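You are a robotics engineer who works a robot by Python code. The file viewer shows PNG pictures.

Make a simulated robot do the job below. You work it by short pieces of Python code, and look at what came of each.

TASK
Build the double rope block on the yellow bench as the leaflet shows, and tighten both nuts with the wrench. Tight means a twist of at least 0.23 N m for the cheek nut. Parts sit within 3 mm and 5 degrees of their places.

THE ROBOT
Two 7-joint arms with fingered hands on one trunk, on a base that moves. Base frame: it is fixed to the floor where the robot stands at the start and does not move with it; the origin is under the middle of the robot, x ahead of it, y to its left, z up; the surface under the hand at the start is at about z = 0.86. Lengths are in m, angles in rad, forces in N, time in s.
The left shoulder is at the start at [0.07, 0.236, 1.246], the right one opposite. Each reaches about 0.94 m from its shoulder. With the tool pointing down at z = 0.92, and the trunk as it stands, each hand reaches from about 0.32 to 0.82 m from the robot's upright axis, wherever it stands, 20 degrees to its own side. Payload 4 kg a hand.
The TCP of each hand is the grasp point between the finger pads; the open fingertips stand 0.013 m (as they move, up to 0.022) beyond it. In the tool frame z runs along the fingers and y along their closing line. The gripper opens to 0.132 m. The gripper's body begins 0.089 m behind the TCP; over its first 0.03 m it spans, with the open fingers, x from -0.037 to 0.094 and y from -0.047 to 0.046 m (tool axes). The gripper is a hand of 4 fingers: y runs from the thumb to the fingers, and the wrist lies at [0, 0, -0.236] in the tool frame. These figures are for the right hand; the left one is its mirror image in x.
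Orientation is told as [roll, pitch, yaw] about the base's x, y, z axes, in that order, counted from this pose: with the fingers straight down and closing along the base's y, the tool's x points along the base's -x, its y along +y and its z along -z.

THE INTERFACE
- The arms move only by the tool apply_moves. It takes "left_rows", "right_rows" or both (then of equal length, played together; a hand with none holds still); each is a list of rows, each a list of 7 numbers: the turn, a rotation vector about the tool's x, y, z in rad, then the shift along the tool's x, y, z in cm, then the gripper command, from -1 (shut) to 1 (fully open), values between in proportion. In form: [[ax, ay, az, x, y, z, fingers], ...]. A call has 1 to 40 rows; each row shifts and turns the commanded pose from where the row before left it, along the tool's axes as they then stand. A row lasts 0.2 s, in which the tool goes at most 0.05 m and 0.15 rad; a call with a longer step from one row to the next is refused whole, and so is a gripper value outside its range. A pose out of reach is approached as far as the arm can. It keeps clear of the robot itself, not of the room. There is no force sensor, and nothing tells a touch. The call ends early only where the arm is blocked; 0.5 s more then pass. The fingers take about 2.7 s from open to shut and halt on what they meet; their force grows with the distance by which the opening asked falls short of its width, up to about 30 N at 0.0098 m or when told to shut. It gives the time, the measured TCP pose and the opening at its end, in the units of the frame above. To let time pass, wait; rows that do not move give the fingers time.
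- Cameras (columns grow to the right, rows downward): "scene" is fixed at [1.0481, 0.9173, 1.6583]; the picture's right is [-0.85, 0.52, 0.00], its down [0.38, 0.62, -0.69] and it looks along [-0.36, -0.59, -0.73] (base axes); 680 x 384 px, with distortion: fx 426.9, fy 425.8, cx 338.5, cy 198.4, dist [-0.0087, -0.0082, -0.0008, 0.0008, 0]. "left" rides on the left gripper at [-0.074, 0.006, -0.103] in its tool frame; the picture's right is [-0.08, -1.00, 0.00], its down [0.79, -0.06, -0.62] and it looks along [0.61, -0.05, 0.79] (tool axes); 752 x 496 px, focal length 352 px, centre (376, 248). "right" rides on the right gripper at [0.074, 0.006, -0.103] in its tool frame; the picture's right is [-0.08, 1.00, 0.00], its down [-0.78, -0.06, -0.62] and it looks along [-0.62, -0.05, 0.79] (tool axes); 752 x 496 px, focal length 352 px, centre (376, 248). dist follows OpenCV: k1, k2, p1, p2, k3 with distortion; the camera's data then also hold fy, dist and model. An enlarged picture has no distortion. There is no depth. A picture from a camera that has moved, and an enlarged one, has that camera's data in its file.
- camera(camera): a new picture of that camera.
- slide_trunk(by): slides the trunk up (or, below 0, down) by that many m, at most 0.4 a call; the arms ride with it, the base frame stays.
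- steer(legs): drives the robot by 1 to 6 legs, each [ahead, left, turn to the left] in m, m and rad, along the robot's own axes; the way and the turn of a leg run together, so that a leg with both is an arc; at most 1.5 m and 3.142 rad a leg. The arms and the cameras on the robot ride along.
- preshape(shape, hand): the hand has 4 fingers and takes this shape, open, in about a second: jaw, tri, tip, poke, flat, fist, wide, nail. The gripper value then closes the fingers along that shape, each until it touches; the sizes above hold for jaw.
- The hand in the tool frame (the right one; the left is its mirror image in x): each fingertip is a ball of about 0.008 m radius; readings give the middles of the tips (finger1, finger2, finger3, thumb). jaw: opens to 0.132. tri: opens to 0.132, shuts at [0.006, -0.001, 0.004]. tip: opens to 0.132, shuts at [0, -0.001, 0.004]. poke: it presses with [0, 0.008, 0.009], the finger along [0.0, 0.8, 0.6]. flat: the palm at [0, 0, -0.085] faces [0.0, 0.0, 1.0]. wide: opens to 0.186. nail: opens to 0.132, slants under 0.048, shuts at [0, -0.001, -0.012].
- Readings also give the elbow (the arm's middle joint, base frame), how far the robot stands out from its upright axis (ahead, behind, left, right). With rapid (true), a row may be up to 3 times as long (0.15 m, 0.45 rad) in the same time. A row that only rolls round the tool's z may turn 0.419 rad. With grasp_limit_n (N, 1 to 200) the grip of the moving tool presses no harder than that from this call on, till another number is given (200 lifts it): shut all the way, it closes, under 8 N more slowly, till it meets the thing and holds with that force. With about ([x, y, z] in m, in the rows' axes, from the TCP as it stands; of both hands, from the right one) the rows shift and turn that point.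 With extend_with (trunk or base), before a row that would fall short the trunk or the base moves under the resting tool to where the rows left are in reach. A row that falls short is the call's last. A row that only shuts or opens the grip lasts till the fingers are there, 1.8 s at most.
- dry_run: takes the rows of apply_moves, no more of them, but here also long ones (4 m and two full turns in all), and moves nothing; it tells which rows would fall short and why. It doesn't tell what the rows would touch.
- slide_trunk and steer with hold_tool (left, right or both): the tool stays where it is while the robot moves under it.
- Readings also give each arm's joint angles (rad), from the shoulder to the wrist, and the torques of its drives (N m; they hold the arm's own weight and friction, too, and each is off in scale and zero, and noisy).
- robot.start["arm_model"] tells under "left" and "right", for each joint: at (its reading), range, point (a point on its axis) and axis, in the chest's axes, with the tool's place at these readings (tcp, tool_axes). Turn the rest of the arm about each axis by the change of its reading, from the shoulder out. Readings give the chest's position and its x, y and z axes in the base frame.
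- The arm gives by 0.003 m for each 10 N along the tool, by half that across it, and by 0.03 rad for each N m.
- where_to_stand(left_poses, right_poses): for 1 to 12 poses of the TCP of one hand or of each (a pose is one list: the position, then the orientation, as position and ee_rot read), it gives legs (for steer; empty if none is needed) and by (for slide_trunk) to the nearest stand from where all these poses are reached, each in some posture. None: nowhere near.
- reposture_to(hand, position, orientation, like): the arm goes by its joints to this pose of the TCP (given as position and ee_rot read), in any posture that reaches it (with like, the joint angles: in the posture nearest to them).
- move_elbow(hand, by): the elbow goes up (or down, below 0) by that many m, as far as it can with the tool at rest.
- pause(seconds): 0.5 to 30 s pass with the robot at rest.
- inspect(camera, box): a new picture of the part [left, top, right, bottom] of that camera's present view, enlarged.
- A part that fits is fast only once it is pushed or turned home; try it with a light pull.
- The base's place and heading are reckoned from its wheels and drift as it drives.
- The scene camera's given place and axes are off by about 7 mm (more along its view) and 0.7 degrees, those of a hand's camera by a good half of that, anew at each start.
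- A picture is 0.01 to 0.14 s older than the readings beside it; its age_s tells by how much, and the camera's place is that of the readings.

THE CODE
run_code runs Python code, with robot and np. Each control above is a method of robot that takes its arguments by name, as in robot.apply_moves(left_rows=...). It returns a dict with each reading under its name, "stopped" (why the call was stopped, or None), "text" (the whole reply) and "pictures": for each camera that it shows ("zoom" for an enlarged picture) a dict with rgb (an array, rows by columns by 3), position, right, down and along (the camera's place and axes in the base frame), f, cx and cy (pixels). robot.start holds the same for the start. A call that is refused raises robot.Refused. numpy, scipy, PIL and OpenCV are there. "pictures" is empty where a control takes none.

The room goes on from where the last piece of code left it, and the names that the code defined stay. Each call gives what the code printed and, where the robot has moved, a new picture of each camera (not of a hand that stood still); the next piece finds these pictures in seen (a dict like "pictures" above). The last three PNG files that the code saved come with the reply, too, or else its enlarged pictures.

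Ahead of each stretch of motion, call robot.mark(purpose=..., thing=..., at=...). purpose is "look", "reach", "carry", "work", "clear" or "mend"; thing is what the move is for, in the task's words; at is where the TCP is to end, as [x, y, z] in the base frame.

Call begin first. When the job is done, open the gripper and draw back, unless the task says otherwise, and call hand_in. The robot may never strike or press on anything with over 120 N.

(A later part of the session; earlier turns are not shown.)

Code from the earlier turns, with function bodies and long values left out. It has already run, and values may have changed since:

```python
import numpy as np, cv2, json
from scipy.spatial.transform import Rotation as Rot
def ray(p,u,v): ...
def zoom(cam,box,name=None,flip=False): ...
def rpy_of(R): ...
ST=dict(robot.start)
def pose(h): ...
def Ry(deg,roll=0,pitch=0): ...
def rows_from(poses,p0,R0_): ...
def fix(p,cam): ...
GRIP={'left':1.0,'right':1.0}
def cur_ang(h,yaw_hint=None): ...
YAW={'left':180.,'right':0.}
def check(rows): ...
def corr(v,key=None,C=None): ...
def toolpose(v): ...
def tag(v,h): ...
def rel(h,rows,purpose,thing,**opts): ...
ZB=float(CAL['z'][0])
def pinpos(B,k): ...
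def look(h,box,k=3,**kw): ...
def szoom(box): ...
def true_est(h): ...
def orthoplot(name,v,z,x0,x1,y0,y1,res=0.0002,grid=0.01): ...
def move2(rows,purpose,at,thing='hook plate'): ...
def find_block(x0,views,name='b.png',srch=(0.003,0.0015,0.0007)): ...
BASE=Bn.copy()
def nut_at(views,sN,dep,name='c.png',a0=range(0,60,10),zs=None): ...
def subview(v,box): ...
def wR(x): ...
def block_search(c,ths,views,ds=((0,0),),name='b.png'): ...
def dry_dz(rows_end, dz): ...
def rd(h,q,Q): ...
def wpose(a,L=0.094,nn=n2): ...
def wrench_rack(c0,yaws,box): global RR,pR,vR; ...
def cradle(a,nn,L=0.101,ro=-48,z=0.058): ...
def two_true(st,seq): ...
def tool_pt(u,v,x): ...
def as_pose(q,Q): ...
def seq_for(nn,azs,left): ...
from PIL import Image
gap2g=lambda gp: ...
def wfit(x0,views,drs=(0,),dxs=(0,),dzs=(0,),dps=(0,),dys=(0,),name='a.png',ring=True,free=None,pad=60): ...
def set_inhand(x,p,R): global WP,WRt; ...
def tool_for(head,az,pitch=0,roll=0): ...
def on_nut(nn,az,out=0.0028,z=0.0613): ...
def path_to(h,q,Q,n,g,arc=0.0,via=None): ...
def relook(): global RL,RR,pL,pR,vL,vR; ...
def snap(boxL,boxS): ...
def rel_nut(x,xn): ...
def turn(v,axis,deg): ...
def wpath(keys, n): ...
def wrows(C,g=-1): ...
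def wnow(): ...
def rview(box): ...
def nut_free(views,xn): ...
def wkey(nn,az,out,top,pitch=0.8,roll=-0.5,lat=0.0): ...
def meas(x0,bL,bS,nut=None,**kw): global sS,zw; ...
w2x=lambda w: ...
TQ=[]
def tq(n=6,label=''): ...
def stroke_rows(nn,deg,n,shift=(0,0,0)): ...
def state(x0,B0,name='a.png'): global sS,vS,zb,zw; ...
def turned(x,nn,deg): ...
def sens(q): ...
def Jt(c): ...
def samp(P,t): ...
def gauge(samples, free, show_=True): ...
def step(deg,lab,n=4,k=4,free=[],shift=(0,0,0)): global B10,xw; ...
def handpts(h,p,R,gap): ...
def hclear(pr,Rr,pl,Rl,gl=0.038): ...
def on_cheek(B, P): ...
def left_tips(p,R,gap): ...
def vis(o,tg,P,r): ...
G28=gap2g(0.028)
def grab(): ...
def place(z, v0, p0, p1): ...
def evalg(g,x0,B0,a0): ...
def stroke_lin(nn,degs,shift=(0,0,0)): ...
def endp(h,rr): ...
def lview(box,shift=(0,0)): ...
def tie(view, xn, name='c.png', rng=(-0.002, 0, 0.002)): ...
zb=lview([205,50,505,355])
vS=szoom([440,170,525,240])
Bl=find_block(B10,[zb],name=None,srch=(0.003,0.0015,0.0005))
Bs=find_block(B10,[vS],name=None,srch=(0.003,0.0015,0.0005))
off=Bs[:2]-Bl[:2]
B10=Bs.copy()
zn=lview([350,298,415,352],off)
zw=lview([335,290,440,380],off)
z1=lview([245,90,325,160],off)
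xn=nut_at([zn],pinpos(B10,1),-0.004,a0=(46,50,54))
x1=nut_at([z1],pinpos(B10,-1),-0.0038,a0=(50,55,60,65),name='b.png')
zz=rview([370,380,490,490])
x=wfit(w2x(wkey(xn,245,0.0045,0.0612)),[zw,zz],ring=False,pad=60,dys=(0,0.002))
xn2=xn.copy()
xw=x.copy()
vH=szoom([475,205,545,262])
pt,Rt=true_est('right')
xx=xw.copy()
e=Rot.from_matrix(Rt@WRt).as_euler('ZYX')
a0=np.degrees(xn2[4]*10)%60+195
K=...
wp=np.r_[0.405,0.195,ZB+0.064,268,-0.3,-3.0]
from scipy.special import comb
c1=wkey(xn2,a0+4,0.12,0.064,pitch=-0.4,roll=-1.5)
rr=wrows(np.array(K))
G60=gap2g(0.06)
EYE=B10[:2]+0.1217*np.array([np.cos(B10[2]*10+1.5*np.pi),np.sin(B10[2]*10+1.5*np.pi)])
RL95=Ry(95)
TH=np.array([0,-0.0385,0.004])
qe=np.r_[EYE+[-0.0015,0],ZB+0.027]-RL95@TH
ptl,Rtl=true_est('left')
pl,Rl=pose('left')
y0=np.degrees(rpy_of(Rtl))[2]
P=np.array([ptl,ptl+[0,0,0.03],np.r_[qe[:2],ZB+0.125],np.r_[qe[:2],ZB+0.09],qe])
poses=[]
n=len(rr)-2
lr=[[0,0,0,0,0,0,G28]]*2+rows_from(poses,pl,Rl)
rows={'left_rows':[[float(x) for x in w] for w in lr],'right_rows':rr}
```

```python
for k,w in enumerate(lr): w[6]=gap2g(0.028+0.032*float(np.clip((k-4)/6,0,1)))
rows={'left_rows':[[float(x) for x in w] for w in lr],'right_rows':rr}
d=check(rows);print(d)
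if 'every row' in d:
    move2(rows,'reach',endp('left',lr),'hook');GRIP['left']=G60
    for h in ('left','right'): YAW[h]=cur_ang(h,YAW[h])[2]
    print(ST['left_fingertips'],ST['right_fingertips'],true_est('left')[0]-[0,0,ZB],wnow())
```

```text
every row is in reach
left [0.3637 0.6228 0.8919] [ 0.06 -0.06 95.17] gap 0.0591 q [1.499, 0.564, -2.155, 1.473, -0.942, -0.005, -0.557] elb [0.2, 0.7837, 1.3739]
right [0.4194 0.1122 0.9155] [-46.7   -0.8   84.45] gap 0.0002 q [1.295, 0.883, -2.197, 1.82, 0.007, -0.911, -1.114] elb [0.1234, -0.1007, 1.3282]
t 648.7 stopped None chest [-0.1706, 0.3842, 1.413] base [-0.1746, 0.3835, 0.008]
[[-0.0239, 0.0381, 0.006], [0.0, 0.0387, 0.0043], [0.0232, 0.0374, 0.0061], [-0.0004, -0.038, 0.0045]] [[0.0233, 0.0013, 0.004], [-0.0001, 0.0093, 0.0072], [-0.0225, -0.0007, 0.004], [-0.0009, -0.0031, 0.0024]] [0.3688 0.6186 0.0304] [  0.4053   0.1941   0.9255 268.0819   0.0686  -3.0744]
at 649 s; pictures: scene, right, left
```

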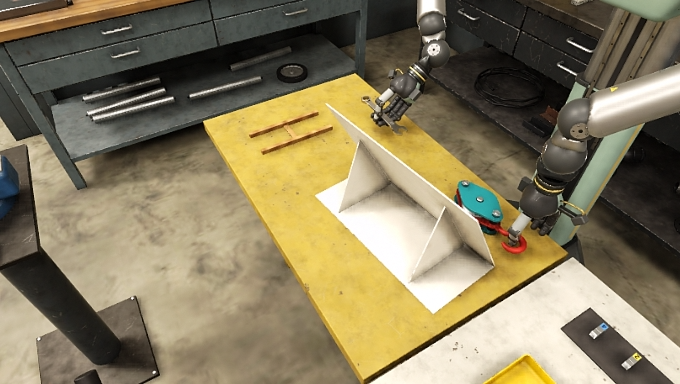

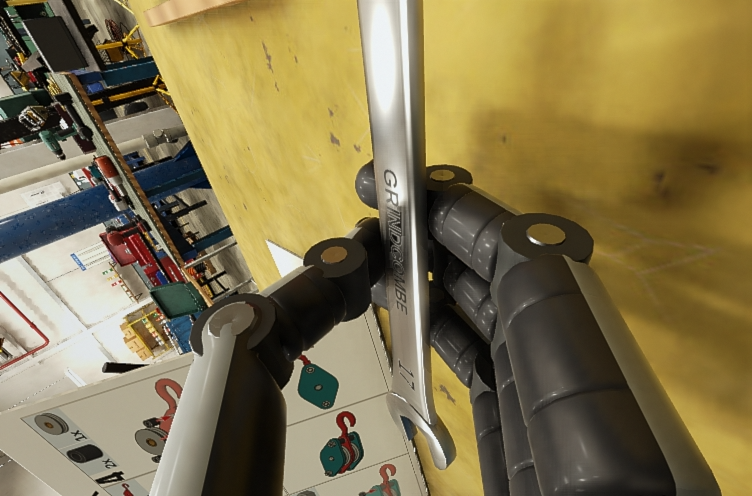

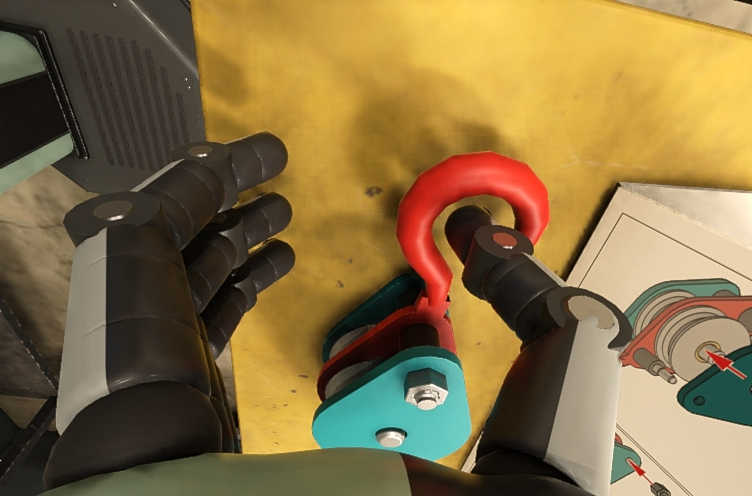

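```python
vR,pR,RR=look('right',[100,0,752,440])
zz=subview(vR,[350,380,490,485]);sS=szoom([350,85,420,145])
x=wfit(w2x(wnow()),[zz,sS],dxs=(-0.002,0.002),dzs=(-0.002,0.002),dps=(-2,0,2),dys=(-0.004,0),pad=40)
print('in hand',np.round(RR.T@(x[:3]-pR)*1000,1))
vS=szoom([440,170,525,240]);B10=find_block(B10,[vS],name='b.png',srch=(0.002,0.001,0.0005))
xn=nut_at([szoom([445,175,475,197])],pinpos(B10,1),-0.004,a0=(46,50,54));print('nut 2 rel',(np.degrees(xn[4]*10-B10[2]*10))%60)
```

```text
located n=1547 med=0.12mm d= [-0.21  0.55  1.24 -0.24  0.71 -2.23] sd [0.06 0.06 0.05 0.07 0.08 0.14]
tcp [0.4194 0.1076 0.9152] [-46.67  -0.62  83.81]
102.4 [405.6  196.39  66.  ] [266.88   1.15  -3.24] n=148/192 med=0.071mm in=0.74
80.2 [405.63 196.35  66.  ] [268.47   0.87  -3.19] n=141/192 med=0.114mm in=0.65
79.3 [405.3  195.74  66.23] [267.76   0.67  -3.55] n=145/192 med=0.120mm in=0.63
in hand [-87.    7.8 -24.7]
block [398.9 500.2] -185.0 n=136/152 med=0.107mm in=0.65
nut [393.7 444.1] top over stud top -3.81 ang 51.5 n=82/85 med=0.040mm in=0.94
nut 2 rel 56.46221807294799
at 649 s; pictures: a.png, b.png, c.png
```

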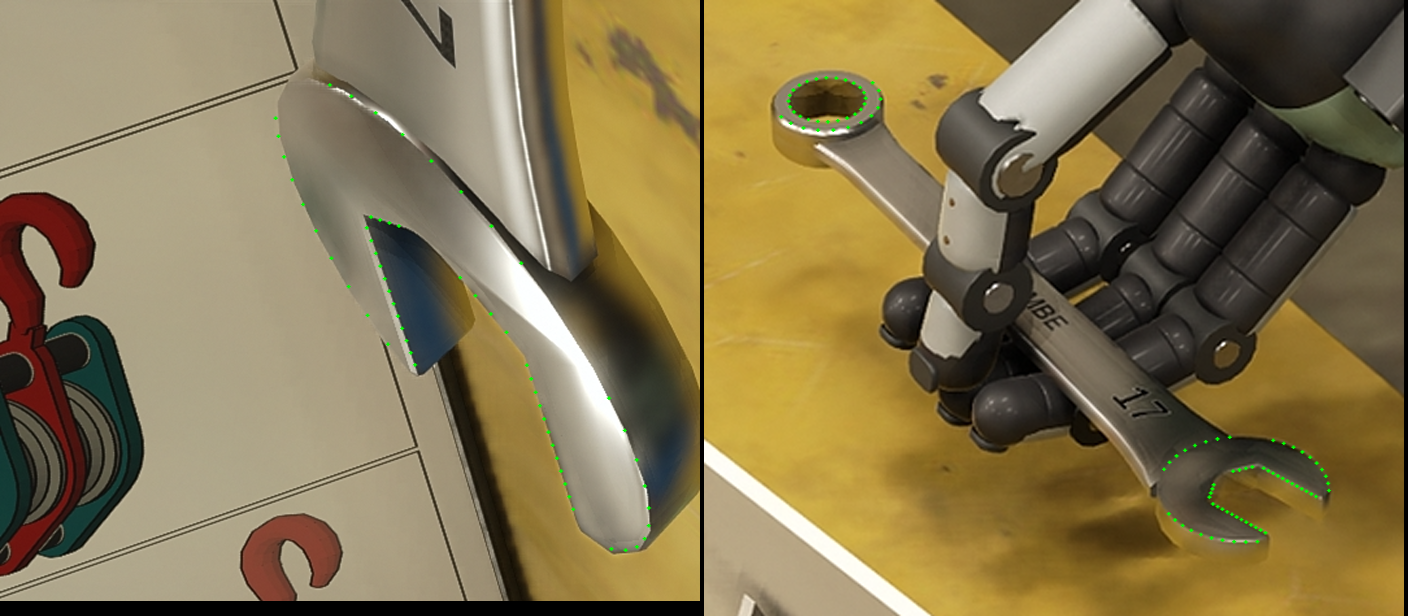

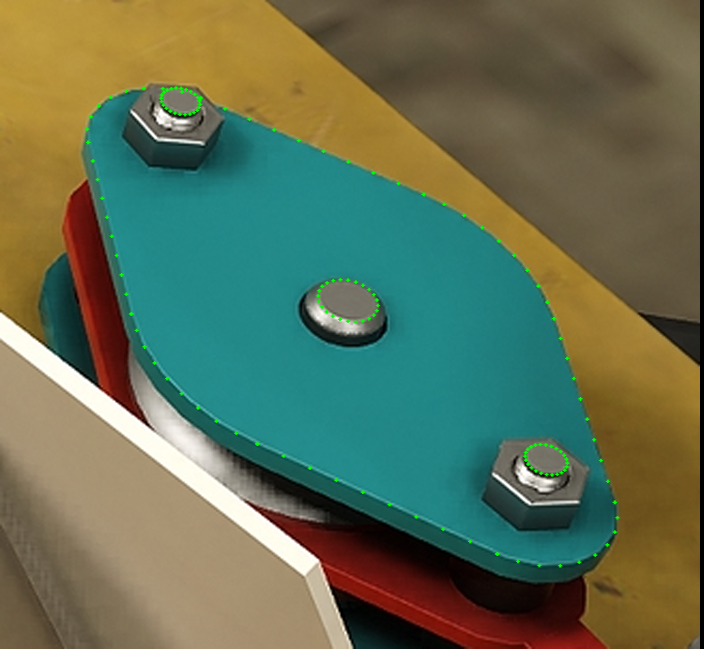

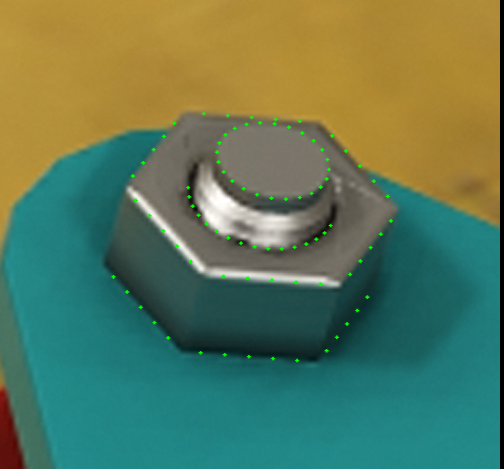

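```python
xw=x.copy();set_inhand(xw,*true_est('right'))
U=lambda a:np.array([np.cos(np.radians(a)),np.sin(np.radians(a))])
a_0=np.degrees(B10[2]*10)+270;a_1=283;PV=0.037
piv0=B10[:2]-PV*U(a_0);piv1=np.array([0.388,0.452])-PV*U(a_1);dp=piv1-piv0;print(piv0,piv1,np.degrees(np.arctan2(dp[1],dp[0])),np.linalg.norm(dp))
N=26;S=np.linspace(0,1,N+1)[1:];ramp=0.16
def ease(s,r): 
    v=1/(1-r);return np.where(s<r,v*s*s/(2*r),np.where(s>1-r,1-v*(1-s)**2/(2*r),v*(s-r/2)))
AA=a_0+(a_1-a_0)*ease(S,ramp)
ac=np.degrees(np.arctan2(dp[1],dp[0]));hw=ac-a_0-2
def pivot(a):
    aa=np.linspace(a_0,a,200);w=np.where(abs(aa-ac)<hw,np.cos(np.pi/2*(aa-ac)/hw)**2,0)/hw
    return piv0+np.linalg.norm(dp)*1.03*np.trapezoid(w[:,None]*np.array([U(b) for b in aa]),aa,axis=0)
eye=lambda a:pivot(a)+(PV+0.1217)*U(a)
ptl,Rtl=true_est('left');pl,Rl=pose('left');TH=np.array(ST['left_fingertips'][3]);poses=[];SW=[]
for a in AA:
    v=(eye(a+0.5)-eye(a-0.5));fv=(v@U(a))*U(a)+0.25*(v@U(a+90))*U(a+90);fv/=np.linalg.norm(fv)
    play=0.008-0.0025*max(0,fv[0]);tp=eye(a)+play*fv
    q=np.r_[tp,ZB+0.027]-RL95@TH;SW.append(q);poses.append((*rd('left',q,RL95),G60))
    print(round(a),np.round(q[:2]*1000),'centre',np.round((pivot(a)+PV*U(a))*1000),'force az',round(np.degrees(np.arctan2(fv[1],fv[0]))%360))
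lr=rows_from(poses,pl,Rl);print(np.round([np.linalg.norm(w[3:6]) for w in lr],2))
w=wnow();w2=w.copy();w2[4]=0.2
rr=wrows(np.array([w+(w2-w)*f for f in (0.5,1)]))+[[0,0,0,0,0,0,-1.0]]*(N-2)
rows={'left_rows':lr,'right_rows':rr};print(check(rows),hclear(*true_est('right'),SW[-1],RL95,0.06))
```

```text
head top in tool [-87.1   8.  -24.2]
[0.3957 0.4633] [0.3797 0.4881] 122.87091421774207 0.029453339723821078
86 [361. 618.] centre [398. 500.] force az 176
89 [352. 618.] centre [396. 500.] force az 179
95 [336. 618.] centre [393. 500.] force az 177
102 [316. 618.] centre [387. 501.] force az 167
111 [291. 616.] centre [380. 504.] force az 158
121 [265. 611.] centre [372. 507.] force az 160
130 [240. 601.] centre [363. 510.] force az 171
139 [218. 585.] centre [355. 510.] force az 193
148 [202. 563.] centre [349. 508.] force az 223
157 [193. 540.] centre [346. 503.] force az 246
166 [186. 515.] centre [344. 497.] force az 256
175 [183. 490.] centre [343. 491.] force az 265
184 [184. 466.] centre [343. 486.] force az 274
193 [189. 441.] centre [344. 480.] force az 283
202 [197. 418.] centre [345. 474.] force az 292
211 [210. 396.] centre [348. 469.] force az 301
220 [225. 377.] centre [351. 464.] force az 310
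229 [243. 360.] centre [356. 460.] force az 319
238 [264. 346.] centre [360. 457.] force az 328
247 [286. 336.] centre [365. 454.] force az 337
257 [310. 329.] centre [371. 452.] force az 347
266 [335. 326.] centre [377. 451.] force az 356
273 [356. 326.] centre [382. 451.] force az 3
279 [371. 328.] centre [385. 452.] force az 9
282 [380. 330.] centre [387. 452.] force az 12
283 [383. 331.] centre [388. 452.] force az 13
[0.83 0.91 1.51 2.09 2.5  2.62 2.71 2.73 2.68 2.56 2.51 2.51 2.49 2.47 2.47 2.48 2.48 2.48 2.49 2.49 2.5  2.5  2.11 1.51 0.91 0.3 ]
every row is in reach (90, 54, 57)
at 649 s; pictures: scene
```

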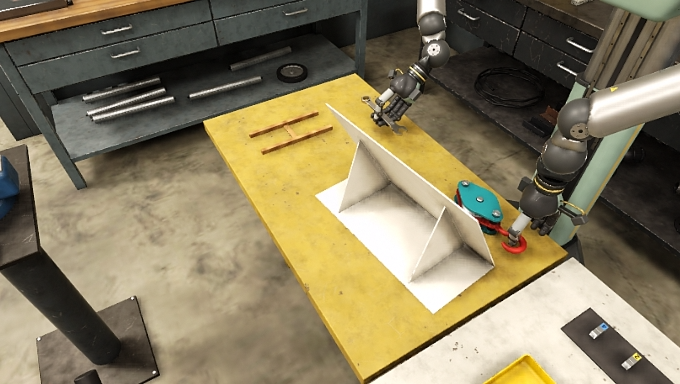

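```python
piv1=np.array([0.392,0.452])-PV*U(a_1);dp=piv1-piv0;ac=np.degrees(np.arctan2(dp[1],dp[0]));hw=ac-a_0-2;poses=[];SW=[]
for a in AA:
    v=(eye(a+0.5)-eye(a-0.5));fv=(v@U(a))*U(a)+0.25*(v@U(a+90))*U(a+90);fv/=np.linalg.norm(fv)
    q=np.r_[eye(a)+(0.008-0.0025*max(0,fv[0]))*fv,ZB+0.027]-RL95@TH;SW.append(q);poses.append((*rd('left',q,RL95),G60))
# end by easing the thumb back to the middle of the eye, so that it no longer touches
poses.append((*rd('left',SW[-1]-np.r_[0.006*U(a_1+90),0],RL95),G60))
lr=rows_from(poses,pl,Rl);rr=rr[:2]+[[0,0,0,0,0,0,-1.0]]*(len(lr)-2)
rows={'left_rows':lr,'right_rows':rr};d=check(rows);print(d)
if 'every row' in d:
    move2(rows,'carry',endp('left',lr),'block');print(true_est('left')[0]-[0,0,ZB],wnow())
```

```text
every row is in reach
left [0.3797 0.3338 0.8938] [-0.11 -0.06 95.91] gap 0.0593 q [1.382, -0.155, -2.054, 0.923, -1.089, 0.108, -0.323] elb [0.2229, 0.5427, 1.3375]
right [0.4192 0.1116 0.9164] [-46.58   0.34  84.45] gap 0.0002 q [1.295, 0.874, -2.189, 1.824, -0.021, -0.932, -1.108] elb [0.1271, -0.0997, 1.3322]
t 655.1 stopped None chest [-0.1696, 0.3809, 1.4126] base [-0.1746, 0.3835, 0.008]
[0.3819 0.3295 0.0323] [  0.4054   0.196    0.9267 266.8825   0.0134  -3.4182]
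at 655 s; pictures: scene, left
```

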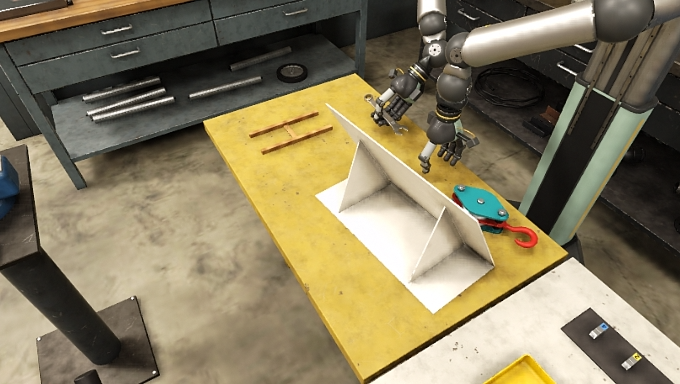

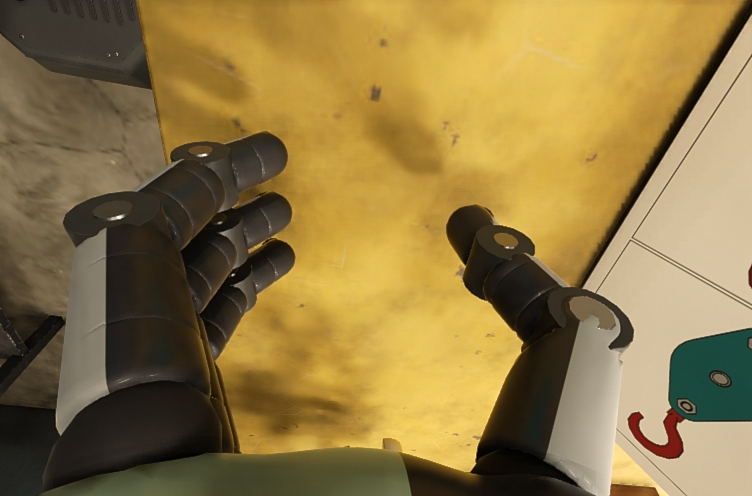

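```python
vS=szoom([435,170,545,255]);B12=block_search([0.395,0.505],[-175,-170,-165,-160],[vS],ds=((0,0),(-0.005,0),(0.005,0),(0,0.005),(0,-0.005)))
r=robot.camera(camera='right');Image.fromarray(r['pictures']['right']['rgb']).save('/tmp/r.png')
Image.fromarray(vS['rgb']).save('/tmp/s.png');print(ST['left_fingertips'])
```

```text
block [401.5 505.4] -168.0 n=147/152 med=0.128mm in=0.65
[[-0.0239, 0.0381, 0.006], [0.0, 0.0387, 0.0043], [0.0232, 0.0374, 0.0061], [-0.0002, -0.0402, 0.0039]]
at 659 s; pictures: b.png, r.png, s.png
```

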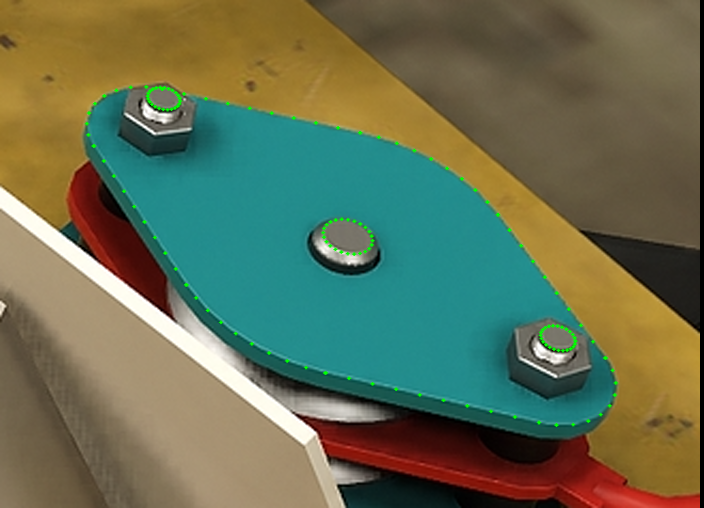

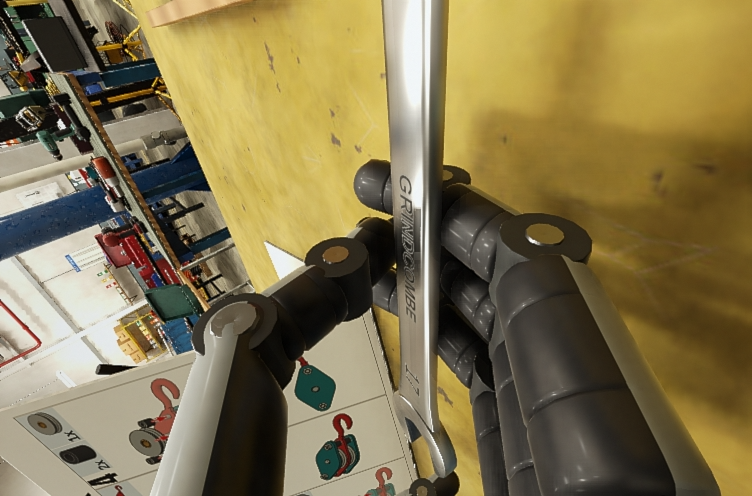

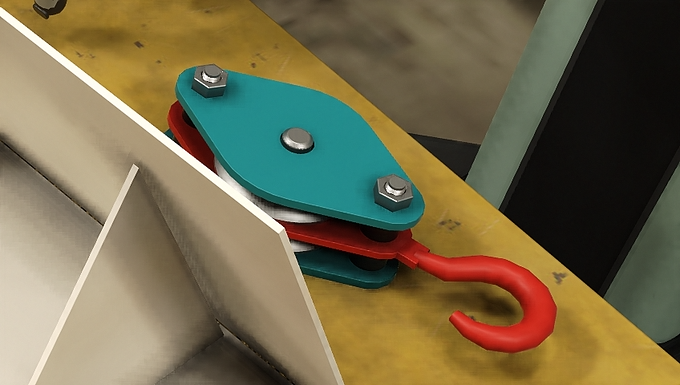

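```python
B10=B12.copy();a_0=np.degrees(B10[2]*10)+270;EYE=B10[:2]+0.1217*U(a_0);print(EYE)
TH=np.array([0,-0.039,0.004]);ZT=0.020
qe=np.r_[EYE+[-0.004,0],ZB+ZT]-RL95@TH
ptl,Rtl=true_est('left');pl,Rl=pose('left')
P=np.array([ptl,ptl+[-0.01,0,0.10],np.r_[0.35,0.46,ZB+0.12],np.r_[qe[:2],ZB+0.14],np.r_[qe[:2],ZB+0.08],qe]);poses=[];n=18
for k in range(1,n+1):
    s=k/n;f=s*s*(3-2*s);c=sum(comb(5,j)*f**j*(1-f)**(5-j)*P[j] for j in range(6))
    poses.append((*rd('left',c,RL95),G60));tips=left_tips(c,RL95,0.06);M=np.array([on_cheek(B10,t) for t in tips])
    print(k,np.round((c-[0,0,ZB])*1000),'tip bottom',round((c[2]-ZB-0.013)*1000),'over cheek',np.round(M[:,0].max()*1000),'thumb-eye',round(np.linalg.norm(tips[3][:2]-EYE)*1000))
lr=rows_from(poses,pl,Rl);d=check({'left_rows':lr});print(d,np.round([np.linalg.norm(w[3:6]) for w in lr],1))
if 'every row' in d:
    r=rel('left',lr,'mend','hook');print(true_est('left')[0]-[0,0,ZB])
    vS=szoom([495,205,555,255]);Image.fromarray(vS['rgb']).save('/tmp/s.png')
```

```text
[0.3762 0.6244]
1 [381. 330.  37.] tip bottom 24 over cheek -101.0 thumb-eye 295
2 [380. 331.  48.] tip bottom 35 over cheek -100.0 thumb-eye 293
3 [378. 336.  64.] tip bottom 51 over cheek -94.0 thumb-eye 288
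4 [374. 348.  80.] tip bottom 67 over cheek -82.0 thumb-eye 275
5 [369. 369.  95.] tip bottom 82 over cheek -62.0 thumb-eye 254
6 [364. 398. 106.] tip bottom 93 over cheek -34.0 thumb-eye 224
7 [358. 435. 114.] tip bottom 101 over cheek -5.0 thumb-eye 187
8 [352. 476. 117.] tip bottom 104 over cheek 17.0 thumb-eye 146
9 [346. 516. 116.] tip bottom 103 over cheek 22.0 thumb-eye 105
10 [341. 552. 111.] tip bottom 98 over cheek 8.0 thumb-eye 69
11 [338. 580. 101.] tip bottom 88 over cheek -11.0 thumb-eye 41
12 [336. 600.  89.] tip bottom 76 over cheek -30.0 thumb-eye 21
13 [334. 612.  74.] tip bottom 61 over cheek -41.0 thumb-eye 10
14 [334. 618.  59.] tip bottom 46 over cheek -47.0 thumb-eye 6
15 [333. 620.  45.] tip bottom 32 over cheek -49.0 thumb-eye 5
16 [333. 621.  34.] tip bottom 21 over cheek -50.0 thumb-eye 5
17 [333. 621.  26.] tip bottom 13 over cheek -50.0 thumb-eye 5
18 [333. 621.  24.] tip bottom 11 over cheek -50.0 thumb-eye 5
every row is in reach [0.4 1.2 1.7 2.1 2.6 3.2 3.8 4.1 4.1 3.7 3.  2.4 1.9 1.6 1.4 1.1 0.7 0.2]
left [0.3288 0.6247 0.8855] [-0.11  0.06 95.91] gap 0.0593 q [1.454, 0.641, -2.108, 1.588, -0.96, -0.108, -0.536] elb [0.1795, 0.8113, 1.3621]
right [0.4205 0.1128 0.9163] [-46.58   0.34  84.45] gap 0.0002 q [1.293, 0.873, -2.19, 1.819, -0.016, -0.929, -1.108] elb [0.1281, -0.0975, 1.3297]
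t 665.6 stopped None chest [-0.1708, 0.3837, 1.4147] base [-0.1746, 0.3835, 0.008]
[[-0.0239, 0.0381, 0.006], [0.0, 0.0387, 0.0043], [0.0232, 0.0374, 0.0061], [-0.0002, -0.0402, 0.0039]]
[0.3339 0.6209 0.024 ]
at 666 s; pictures: scene, left, s.png
```

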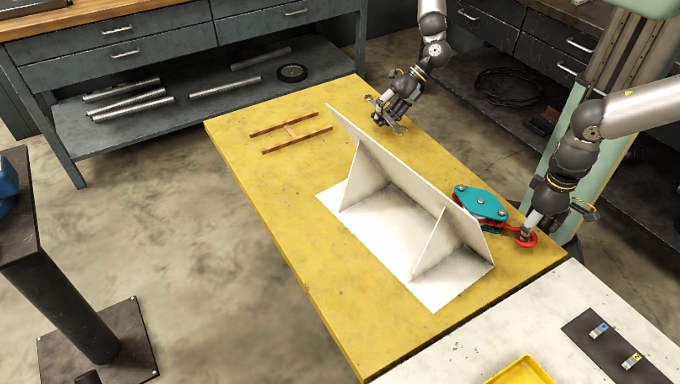

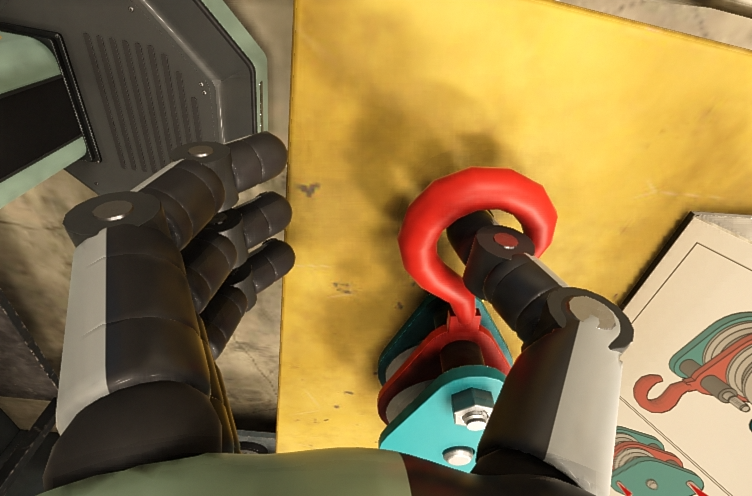

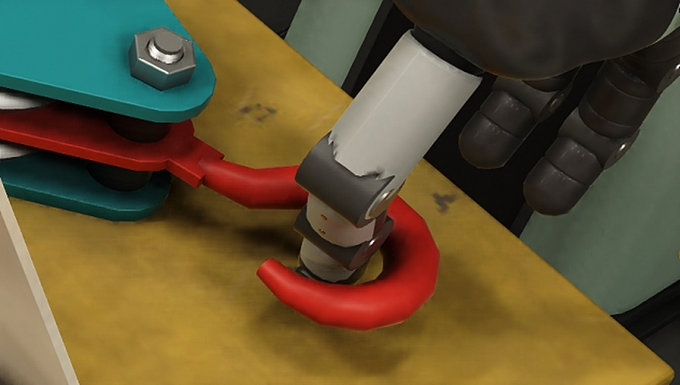

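```python
piv0=B10[:2]-PV*U(a_0);piv1=np.array([0.397,0.450])-PV*U(a_1);dp=piv1-piv0;ac=np.degrees(np.arctan2(dp[1],dp[0]));hw=ac-a_0-2;print(ac,hw,np.linalg.norm(dp))
TH=np.array(ST['left_fingertips'][3])
def swing_rows(AA):
    pl,Rl=pose('left');poses=[]
    for a in AA:
        v=(eye(a+0.5)-eye(a-0.5));fv=(v@U(a))*U(a)+0.25*(v@U(a+90))*U(a+90);fv/=np.linalg.norm(fv)
        q=np.r_[eye(a)+0.005*fv+[-0.0045,0],ZB+ZT]-RL95@TH;poses.append((*rd('left',q,RL95),G60))
    return rows_from(poses,pl,Rl)
AA=a_0+(152-a_0)*ease(np.linspace(0,1,13)[1:],0.25)
lr=swing_rows(AA);d=check({'left_rows':lr});print(d,np.round([np.linalg.norm(w[3:6]) for w in lr],1))
if 'every row' in d:
    r=rel('left',lr,'carry','block');print(true_est('left')[0]-[0,0,ZB])
    vS=szoom([440,160,560,250]);Image.fromarray(vS['rgb']).save('/tmp/s.png');print('expected centre',pivot(152)+PV*U(152))
```

```text
140.54618110716288 36.54834588645684 0.02655655315953196
every row is in reach [1.  0.8 1.3 1.5 1.5 1.5 1.6 1.6 1.6 1.4 0.8 0.3]
left [0.2014 0.5575 0.8845] [-0.06  0.   95.28] gap 0.0624 q [1.396, 0.618, -2.115, 1.984, -1.014, -0.382, -0.188] elb [0.1853, 0.8024, 1.3443]
right [0.4206 0.1126 0.9161] [-46.58   0.34  84.45] gap 0.0002 q [1.297, 0.876, -2.187, 1.824, -0.023, -0.93, -1.107] elb [0.1276, -0.0984, 1.3271]
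t 670.7 stopped None chest [-0.1687, 0.383, 1.4113] base [-0.1747, 0.3835, 0.008]
[[-0.0239, 0.0381, 0.006], [0.0, 0.0387, 0.0043], [0.0232, 0.0374, 0.0061], [-0.0002, -0.0432, 0.0039]]
[0.2059 0.555  0.023 ]
expected centre [0.3613 0.5014]
at 671 s; pictures: scene, left, s.png
```

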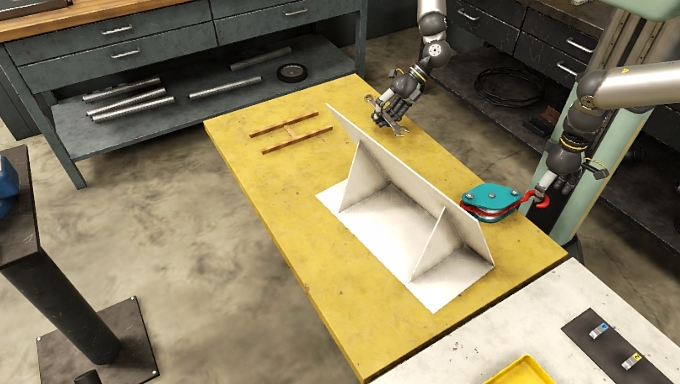

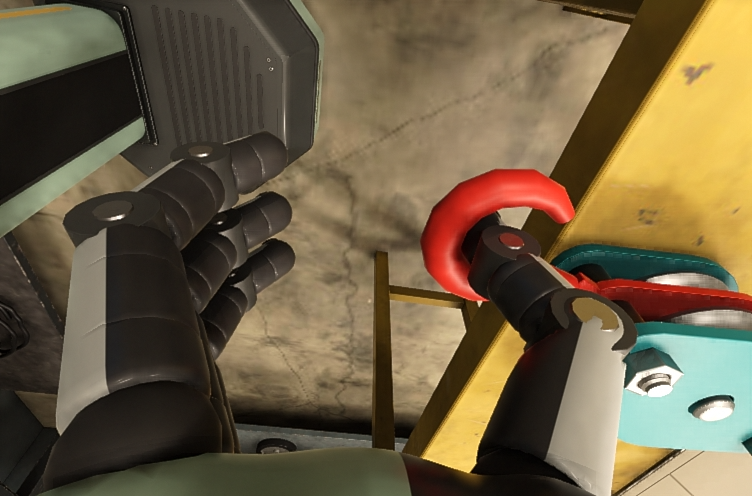

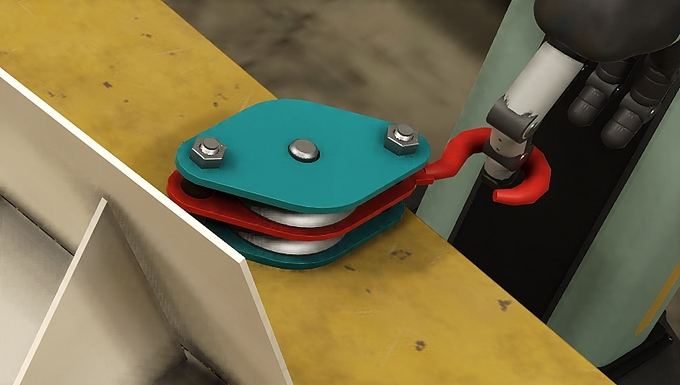

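```python
B13=block_search([0.365,0.503],[-124,-120,-116],[vS],ds=((0,0),(0.006,0),(-0.006,0),(0,0.006),(0,-0.006)))
aa=np.degrees(B13[2]*10)+270;ptl,Rtl=true_est('left');tp=ptl+Rtl@np.array(ST['left_fingertips'][3]);E=B13[:2]+0.1217*U(aa)
print('hook az',aa,'thumb - eye',(tp[:2]-E)*1000,'pivot',B13[:2]-PV*U(aa),pivot(152))
```

```text
block [365.1 505.4] -116.2 n=140/152 med=0.137mm in=0.63
hook az 153.7760735838611 thumb - eye [-7.0716 -0.498 ] pivot [0.3983 0.4891] [0.394 0.484]
at 671 s; pictures: b.png
```

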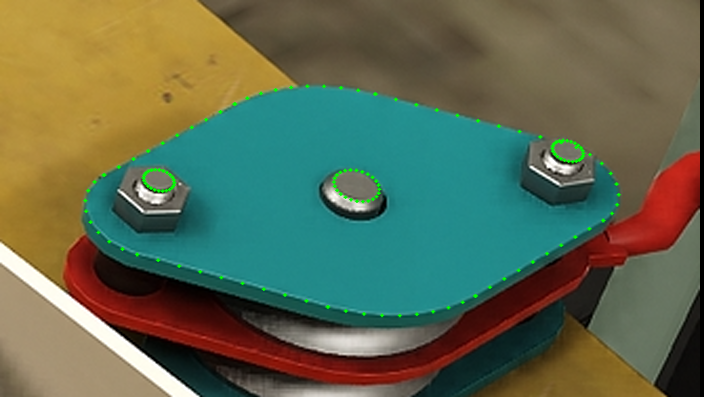

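```python
AA=152+(240-152)*ease(np.linspace(0,1,19)[1:],0.18)
lr=swing_rows(AA);d=check({'left_rows':lr});print(d,np.round([np.linalg.norm(w[3:6]) for w in lr],1))
if 'every row' in d:
    r=rel('left',lr,'carry','block');print(true_est('left')[0]-[0,0,ZB])
    vS=szoom([430,140,540,235]);ce=pivot(240)+PV*U(240);print('expected centre',ce)
    B13=block_search(ce,[-36,-32,-28,-24],[vS],ds=((0,0),(0.006,0),(-0.006,0),(0,0.006),(0.006,0.006),(0,0.012),(0.012,0.006)))
    aa=np.degrees(B13[2]*10)+270;ptl,Rtl=true_est('left');tp=ptl+Rtl@np.array(ST['left_fingertips'][3]);E=B13[:2]+0.1217*U(aa)
    print('hook az',aa,'thumb - eye',(tp[:2]-E)*1000,'pivot',B13[:2]-PV*U(aa),pivot(240))
```

```text
every row is in reach [0.5 0.8 1.3 1.7 1.7 1.7 1.7 1.7 1.7 1.7 1.7 1.7 1.7 1.7 1.6 1.3 0.8 0.3]
left [0.2667 0.3426 0.886 ] [-0.06  0.06 95.45] gap 0.0591 q [1.342, 0.014, -1.97, 1.443, -1.141, -0.182, -0.045] elb [0.2294, 0.598, 1.3201]
right [0.4189 0.1128 0.914 ] [-46.58   0.34  84.45] gap 0.0002 q [1.295, 0.874, -2.187, 1.822, -0.023, -0.93, -1.107] elb [0.1276, -0.0984, 1.3271]
t 679.0 stopped None chest [-0.1702, 0.3836, 1.4121] base [-0.1746, 0.3834, 0.008]
[[-0.0239, 0.0381, 0.006], [0.0, 0.0387, 0.0043], [0.0232, 0.0374, 0.0061], [0.0003, -0.0382, 0.0026]]
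[0.269  0.3394 0.0245]
expected centre [0.3701 0.4541]
block [363.8 455.2] -36.9 n=68/152 med=0.285mm in=0.40
hook az 233.11525118871583 thumb - eye [ 16.2902 -15.4526] pivot [0.386  0.4847] [0.3886 0.4861]
at 679 s; pictures: scene, left, b.png
```

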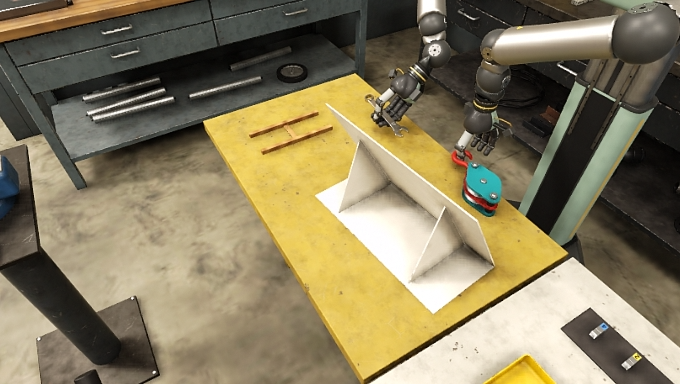

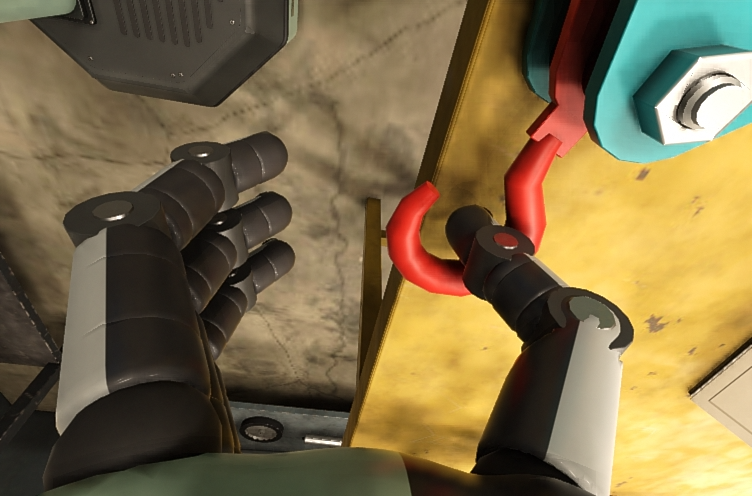

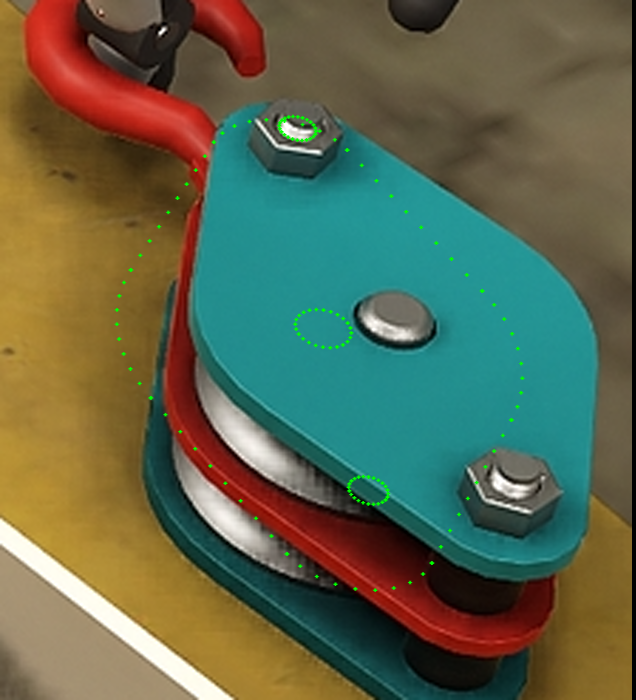

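```python
B13=block_search([0.349,0.458],[-24,-20,-16],[vS],ds=((0,0),(0.005,0),(-0.005,0),(0,0.005),(0,-0.005)))
aa=np.degrees(B13[2]*10)+270;E=B13[:2]+0.1217*U(aa)
print('hook az',aa,'thumb - eye',(tp[:2]-E)*1000)
```

```text
block [345.1 459. ] -21.2 n=130/152 med=0.173mm in=0.58
hook az 248.8137177969683 thumb - eye [ 5.932  -3.1451]
at 679 s; pictures: b.png
```

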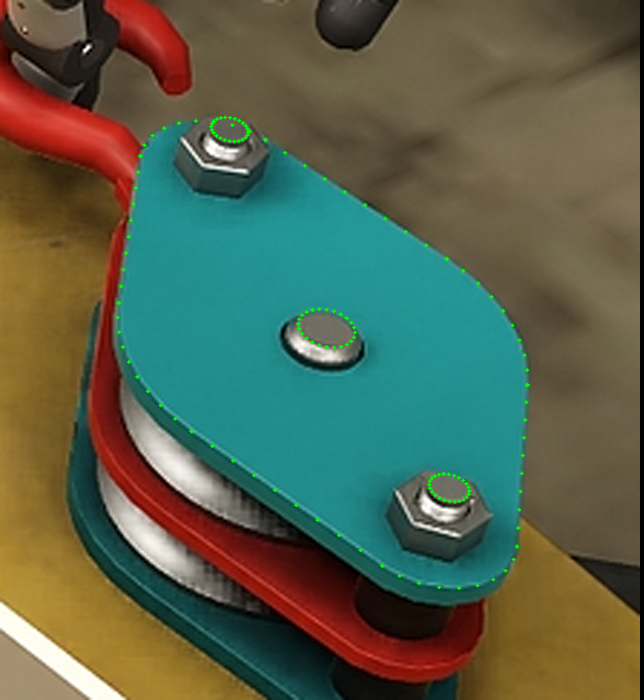

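```python
def trailer(path,c0,a0,pv):
    L=pv+0.1217;P=np.array(c0)-pv*U(a0)
    for e in path:
        d=e-P;P=e-L*d/np.linalg.norm(d)
    d=(path[-1]-P)/L;return P+pv*d,np.degrees(np.arctan2(d[1],d[0]))%360
e0=np.array([0.3651,0.5054])+0.1217*U(153.8);e1=E
ep=np.array([eye(a) for a in np.linspace(152,240,100)]);ep=ep+np.linspace(e0-ep[0],e1-ep[-1],100)
for pv in (0.0,0.01,0.02,0.03): print(pv,trailer(ep,[0.3651,0.5054],153.8,pv))
PV2=0.012;pv_=B13[:2]-PV2*U(aa);o0=tp[:2]-E;pl,Rl=pose('left');TH=np.array(ST['left_fingertips'][3]);poses=[]
for f in ease(np.linspace(0,1,9)[1:],0.25):
    a=aa+(283-aa)*f;q=np.r_[pv_+(PV2+0.1217+0.004*f)*U(a)+o0+(np.array([0.005,-0.001])-o0)*f,ZB+ZT+0.001]-RL95@TH;poses.append((*rd('left',q,RL95),G60))
poses.append((*rd('left',q+[-0.006,0.001,0],RL95),G60))
lr=rows_from(poses,pl,Rl);d=check({'left_rows':lr});print(d,np.round([np.linalg.norm(w[3:6]) for w in lr],1))
if 'every row' in d:
    r=rel('left',lr,'carry','block');print(true_est('left')[0]-[0,0,ZB])
    vS=szoom([430,140,540,235])
    B13=block_search([0.354,0.455],[6,10,14,18],[vS],ds=((0,0),(0.006,0),(-0.006,0),(0,0.006),(0,-0.006)))
    r=robot.camera(camera='right');Image.fromarray(r['pictures']['right']['rgb']).save('/tmp/r.png')
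```

```text
0.0 (array([0.3155, 0.4664]), np.float64(263.2090370706042))
0.01 (array([0.3286, 0.4641]), np.float64(256.96796372118934))
0.02 (array([0.3407, 0.4606]), np.float64(251.0267938742806))
0.03 (array([0.3517, 0.4562]), np.float64(245.4261942118862))
every row is in reach [0.3 1.  1.3 1.3 1.3 1.3 1.  0.3 0.6]
left [0.3397 0.339  0.8836] [-0.06 -0.06 95.45] gap 0.0593 q [1.349, -0.068, -1.983, 1.129, -1.119, -0.04, -0.248] elb [0.2266, 0.5696, 1.3263]
right [0.4192 0.1131 0.9141] [-46.58   0.34  84.45] gap 0.0002 q [1.295, 0.876, -2.187, 1.824, -0.023, -0.932, -1.107] elb [0.1276, -0.0984, 1.3271]
t 683.8 stopped None chest [-0.1703, 0.3827, 1.4116] base [-0.1746, 0.3835, 0.008]
[[-0.0239, 0.0381, 0.006], [0.0, 0.0387, 0.0043], [0.0232, 0.0374, 0.0061], [0.0003, -0.0382, 0.0026]]
[0.3419 0.3351 0.0221]
block [354.5 454.5] 11.2 n=142/152 med=0.149mm in=0.65
at 686 s; pictures: scene, left, b.png, r.png
```

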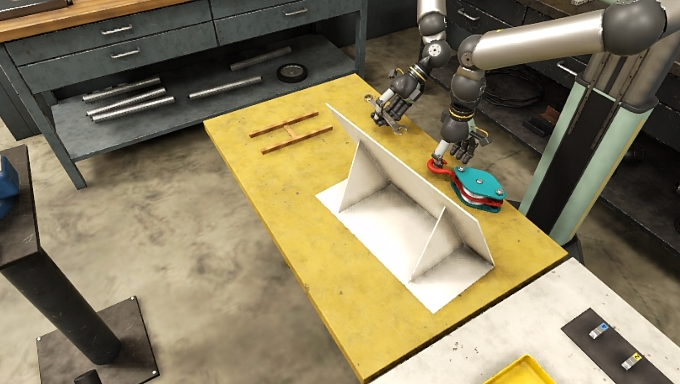

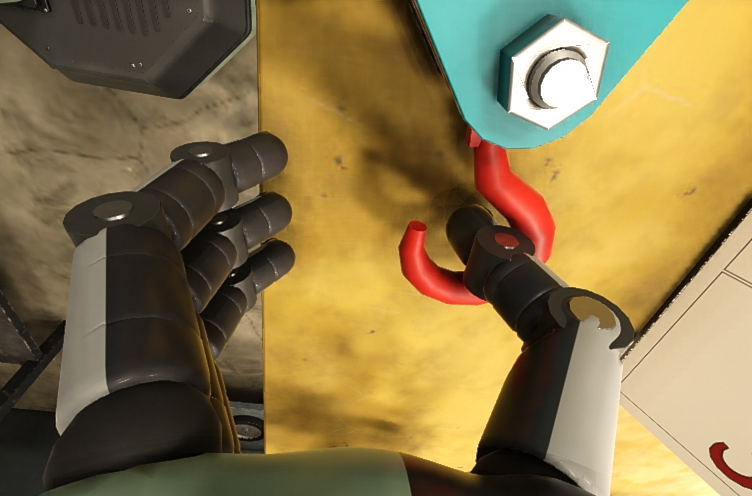

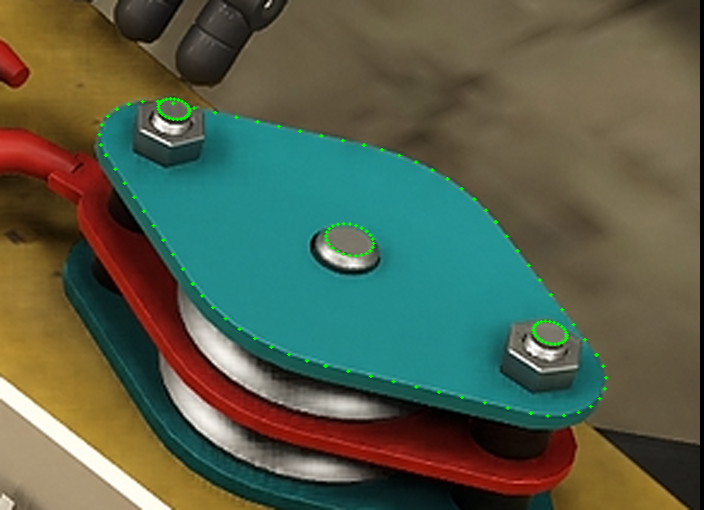

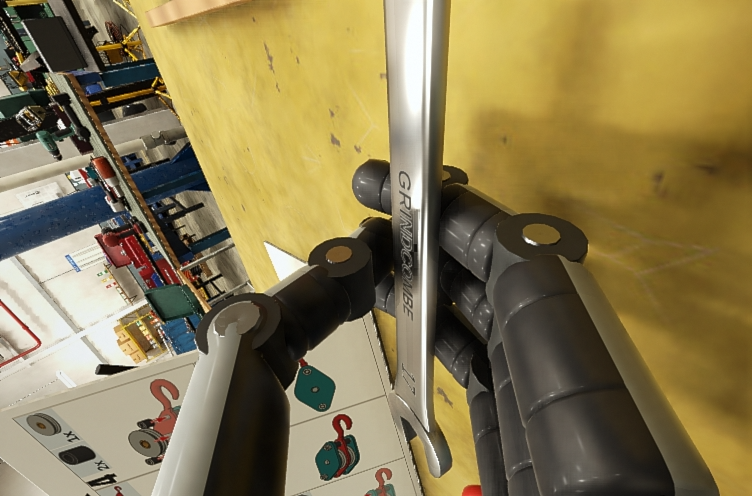

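```python
B10=B13.copy()
pic=fix(zoom('right',[340,130,620,310]),'right');v=corr(tag(pic,'right'));pt,Rt=toolpose(v)
def bpt(u,w,xt):
    o,d=ray(v,u,w);o=Rt.T@(o-pt);d=Rt.T@d;return o+d*(xt-o[0])/d[0]
Image.fromarray(pic['rgb']).save('/tmp/r.png');print(pic['rgb'].shape,ST['right_fingertips'])
sS=szoom([362,92,420,140]);Image.fromarray(sS['rgb']).save('/tmp/s.png')
```

```text
(496, 752, 3) [[0.0232, 0.0003, 0.0043], [-0.0005, 0.0072, 0.0064], [-0.0229, -0.0002, 0.0039], [0.0001, -0.0015, 0.0022]]
at 689 s; pictures: r.png, s.png
```

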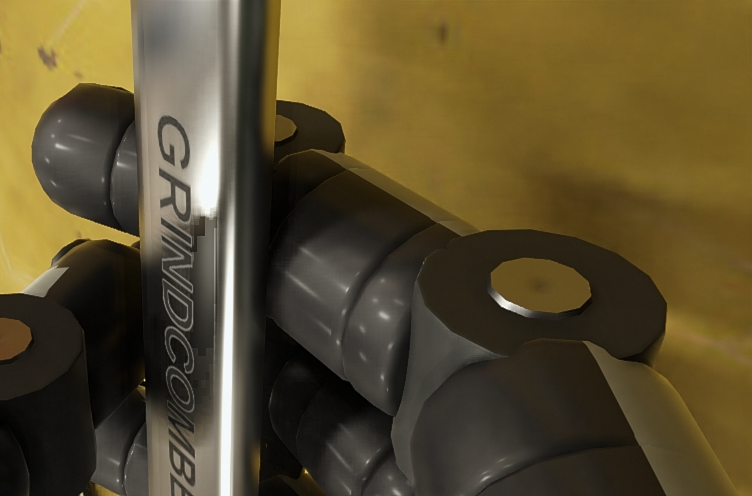

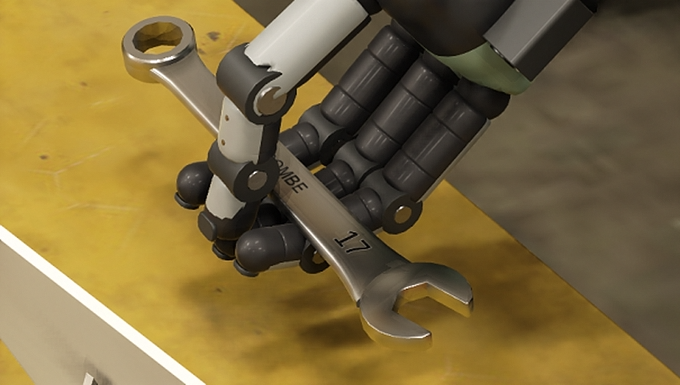

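```python
th=B10[2]*10;ax=np.array([-np.sin(th),np.cos(th)]);lt=np.array([ax[1],-ax[0]])   # ax: toward the finished nut, lt: +x side
def margins(B,p_,R_,gap):
    out=[]
    for t in left_tips(p_,R_,gap):
        m=on_cheek(B,t);out.append([m[0],m[1],np.linalg.norm(t[:2]-pinpos(B,1)),np.linalg.norm(t[:2]-pinpos(B,-1))])
    return np.round(np.array(out)*1000)
Bd=B10+[-0.006,-0.002,np.radians(-11)/10,0];res=[]
for yawl in (50,56,62,68):
  for al in (-0.004,0,0.004,0.008):
    for la in (0.006,0.009,0.012,0.015):
        p_=np.r_[B10[:2]+al*ax+la*lt,ZB+0.0665];M=margins(B10,p_,Ry(yawl),0.029);Md=margins(Bd,p_,Ry(yawl),0.029)
        if M[:,1].min()<17 or Md[:,2].min()<21 or Md[:,0].min()<5 or M[:,3].min()<33: continue
        cl=[]
        for a in (235,220):
            k_=wkey(pinpos(B10,-1),a,0.0033,0.063,pitch=-4);cl.append(hclear(*tool_for(k_[:3],*k_[3:]),p_,Ry(yawl),0.029)[0])
        res.append((cl[1],cl,yawl,al,la,M[:,:3].min(0),Md[:,:3].min(0)))
res.sort(key=lambda a:-a[0])
for a in res[:6]: print(a)
_,_,YL,al,la,_,_=res[0]
qL=np.r_[B10[:2]+al*ax+la*lt,ZB+0.0725]
ptl,Rtl=true_est('left');pl,Rl=pose('left');y0=np.degrees(rpy_of(Rtl))[2]
P=np.array([ptl,ptl+[-0.003,0,0.05],ptl+[-0.003,0,0.10],qL+[0,-0.02,0.03],qL]);poses=[];n=13
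for k in range(1,n+1):
    s=k/n;f=s*s*(3-2*s);c=sum(comb(4,j)*f**j*(1-f)**(4-j)*P[j] for j in range(5));fy=np.clip((f-0.2)/0.75,0,1);Q=Ry(y0+(YL-y0)*fy);gp=0.06-0.032*np.clip((k-4)/6,0,1)
    poses.append((*rd('left',c,Q),gap2g(gp)));tips=left_tips(c,Q,gp)
    print(k,np.round((c-[0,0,ZB])*1000),'tip bottom',round((c[2]-ZB-0.013)*1000),'over cheek',np.round(max(on_cheek(B10,t)[0] for t in tips)*1000))
lr=rows_from(poses,pl,Rl);d=check({'left_rows':lr});print(d)
if 'every row' in d:
    r=rel('left',lr,'reach','block');print(true_est('left')[0]-[0,0,ZB])
```

```text
(10, [14, 10], 50, 0, 0.012, array([12., 18., 29.]), array([ 6., 14., 25.]))
(10, [17, 10], 50, 0.004, 0.015, array([ 9., 18., 28.]), array([ 5., 13., 23.]))
(8, [11, 8], 50, 0, 0.009, array([14., 18., 27.]), array([ 9., 17., 24.]))
(8, [14, 8], 50, 0.004, 0.012, array([12., 21., 26.]), array([ 8., 16., 22.]))
(6, [9, 6], 50, 0, 0.006, array([17., 19., 26.]), array([12., 18., 23.]))
(6, [14, 6], 56, 0, 0.009, array([13., 17., 26.]), array([ 8., 17., 23.]))
1 [342. 335.  25.] tip bottom 12 over cheek -46.0
2 [341. 335.  35.] tip bottom 22 over cheek -46.0
3 [341. 336.  49.] tip bottom 36 over cheek -45.0
4 [341. 339.  64.] tip bottom 51 over cheek -43.0
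5 [342. 346.  80.] tip bottom 67 over cheek -40.0
6 [346. 359.  91.] tip bottom 78 over cheek -28.0
7 [350. 378.  98.] tip bottom 85 over cheek -7.0
8 [355. 400.  98.] tip bottom 85 over cheek 17.0
9 [360. 421.  94.] tip bottom 81 over cheek 38.0
10 [364. 439.  87.] tip bottom 74 over cheek 34.0
11 [366. 450.  80.] tip bottom 67 over cheek 34.0
12 [366. 455.  75.] tip bottom 62 over cheek 34.0
13 [366. 457.  73.] tip bottom 60 over cheek 33.0
every row is in reach
left [0.36   0.4602 0.9349] [ 0.46  0.   50.65] gap 0.0262 q [1.564, 0.223, -2.114, 1.45, -1.033, 0.056, -1.021] elb [0.2379, 0.6731, 1.3958]
right [0.419  0.1129 0.9141] [-46.58   0.34  84.45] gap 0.0002 q [1.295, 0.874, -2.189, 1.822, -0.019, -0.93, -1.108] elb [0.1276, -0.0984, 1.3271]
t 693.6 stopped None chest [-0.1698, 0.3825, 1.4124] base [-0.1746, 0.3835, 0.008]
[[-0.0235, 0.022, 0.0052], [0.0001, 0.0222, 0.0067], [0.0228, 0.0213, 0.0058], [0.0, -0.0234, 0.0033]]
[0.3635 0.4561 0.0734]
at 694 s; pictures: scene, left
```

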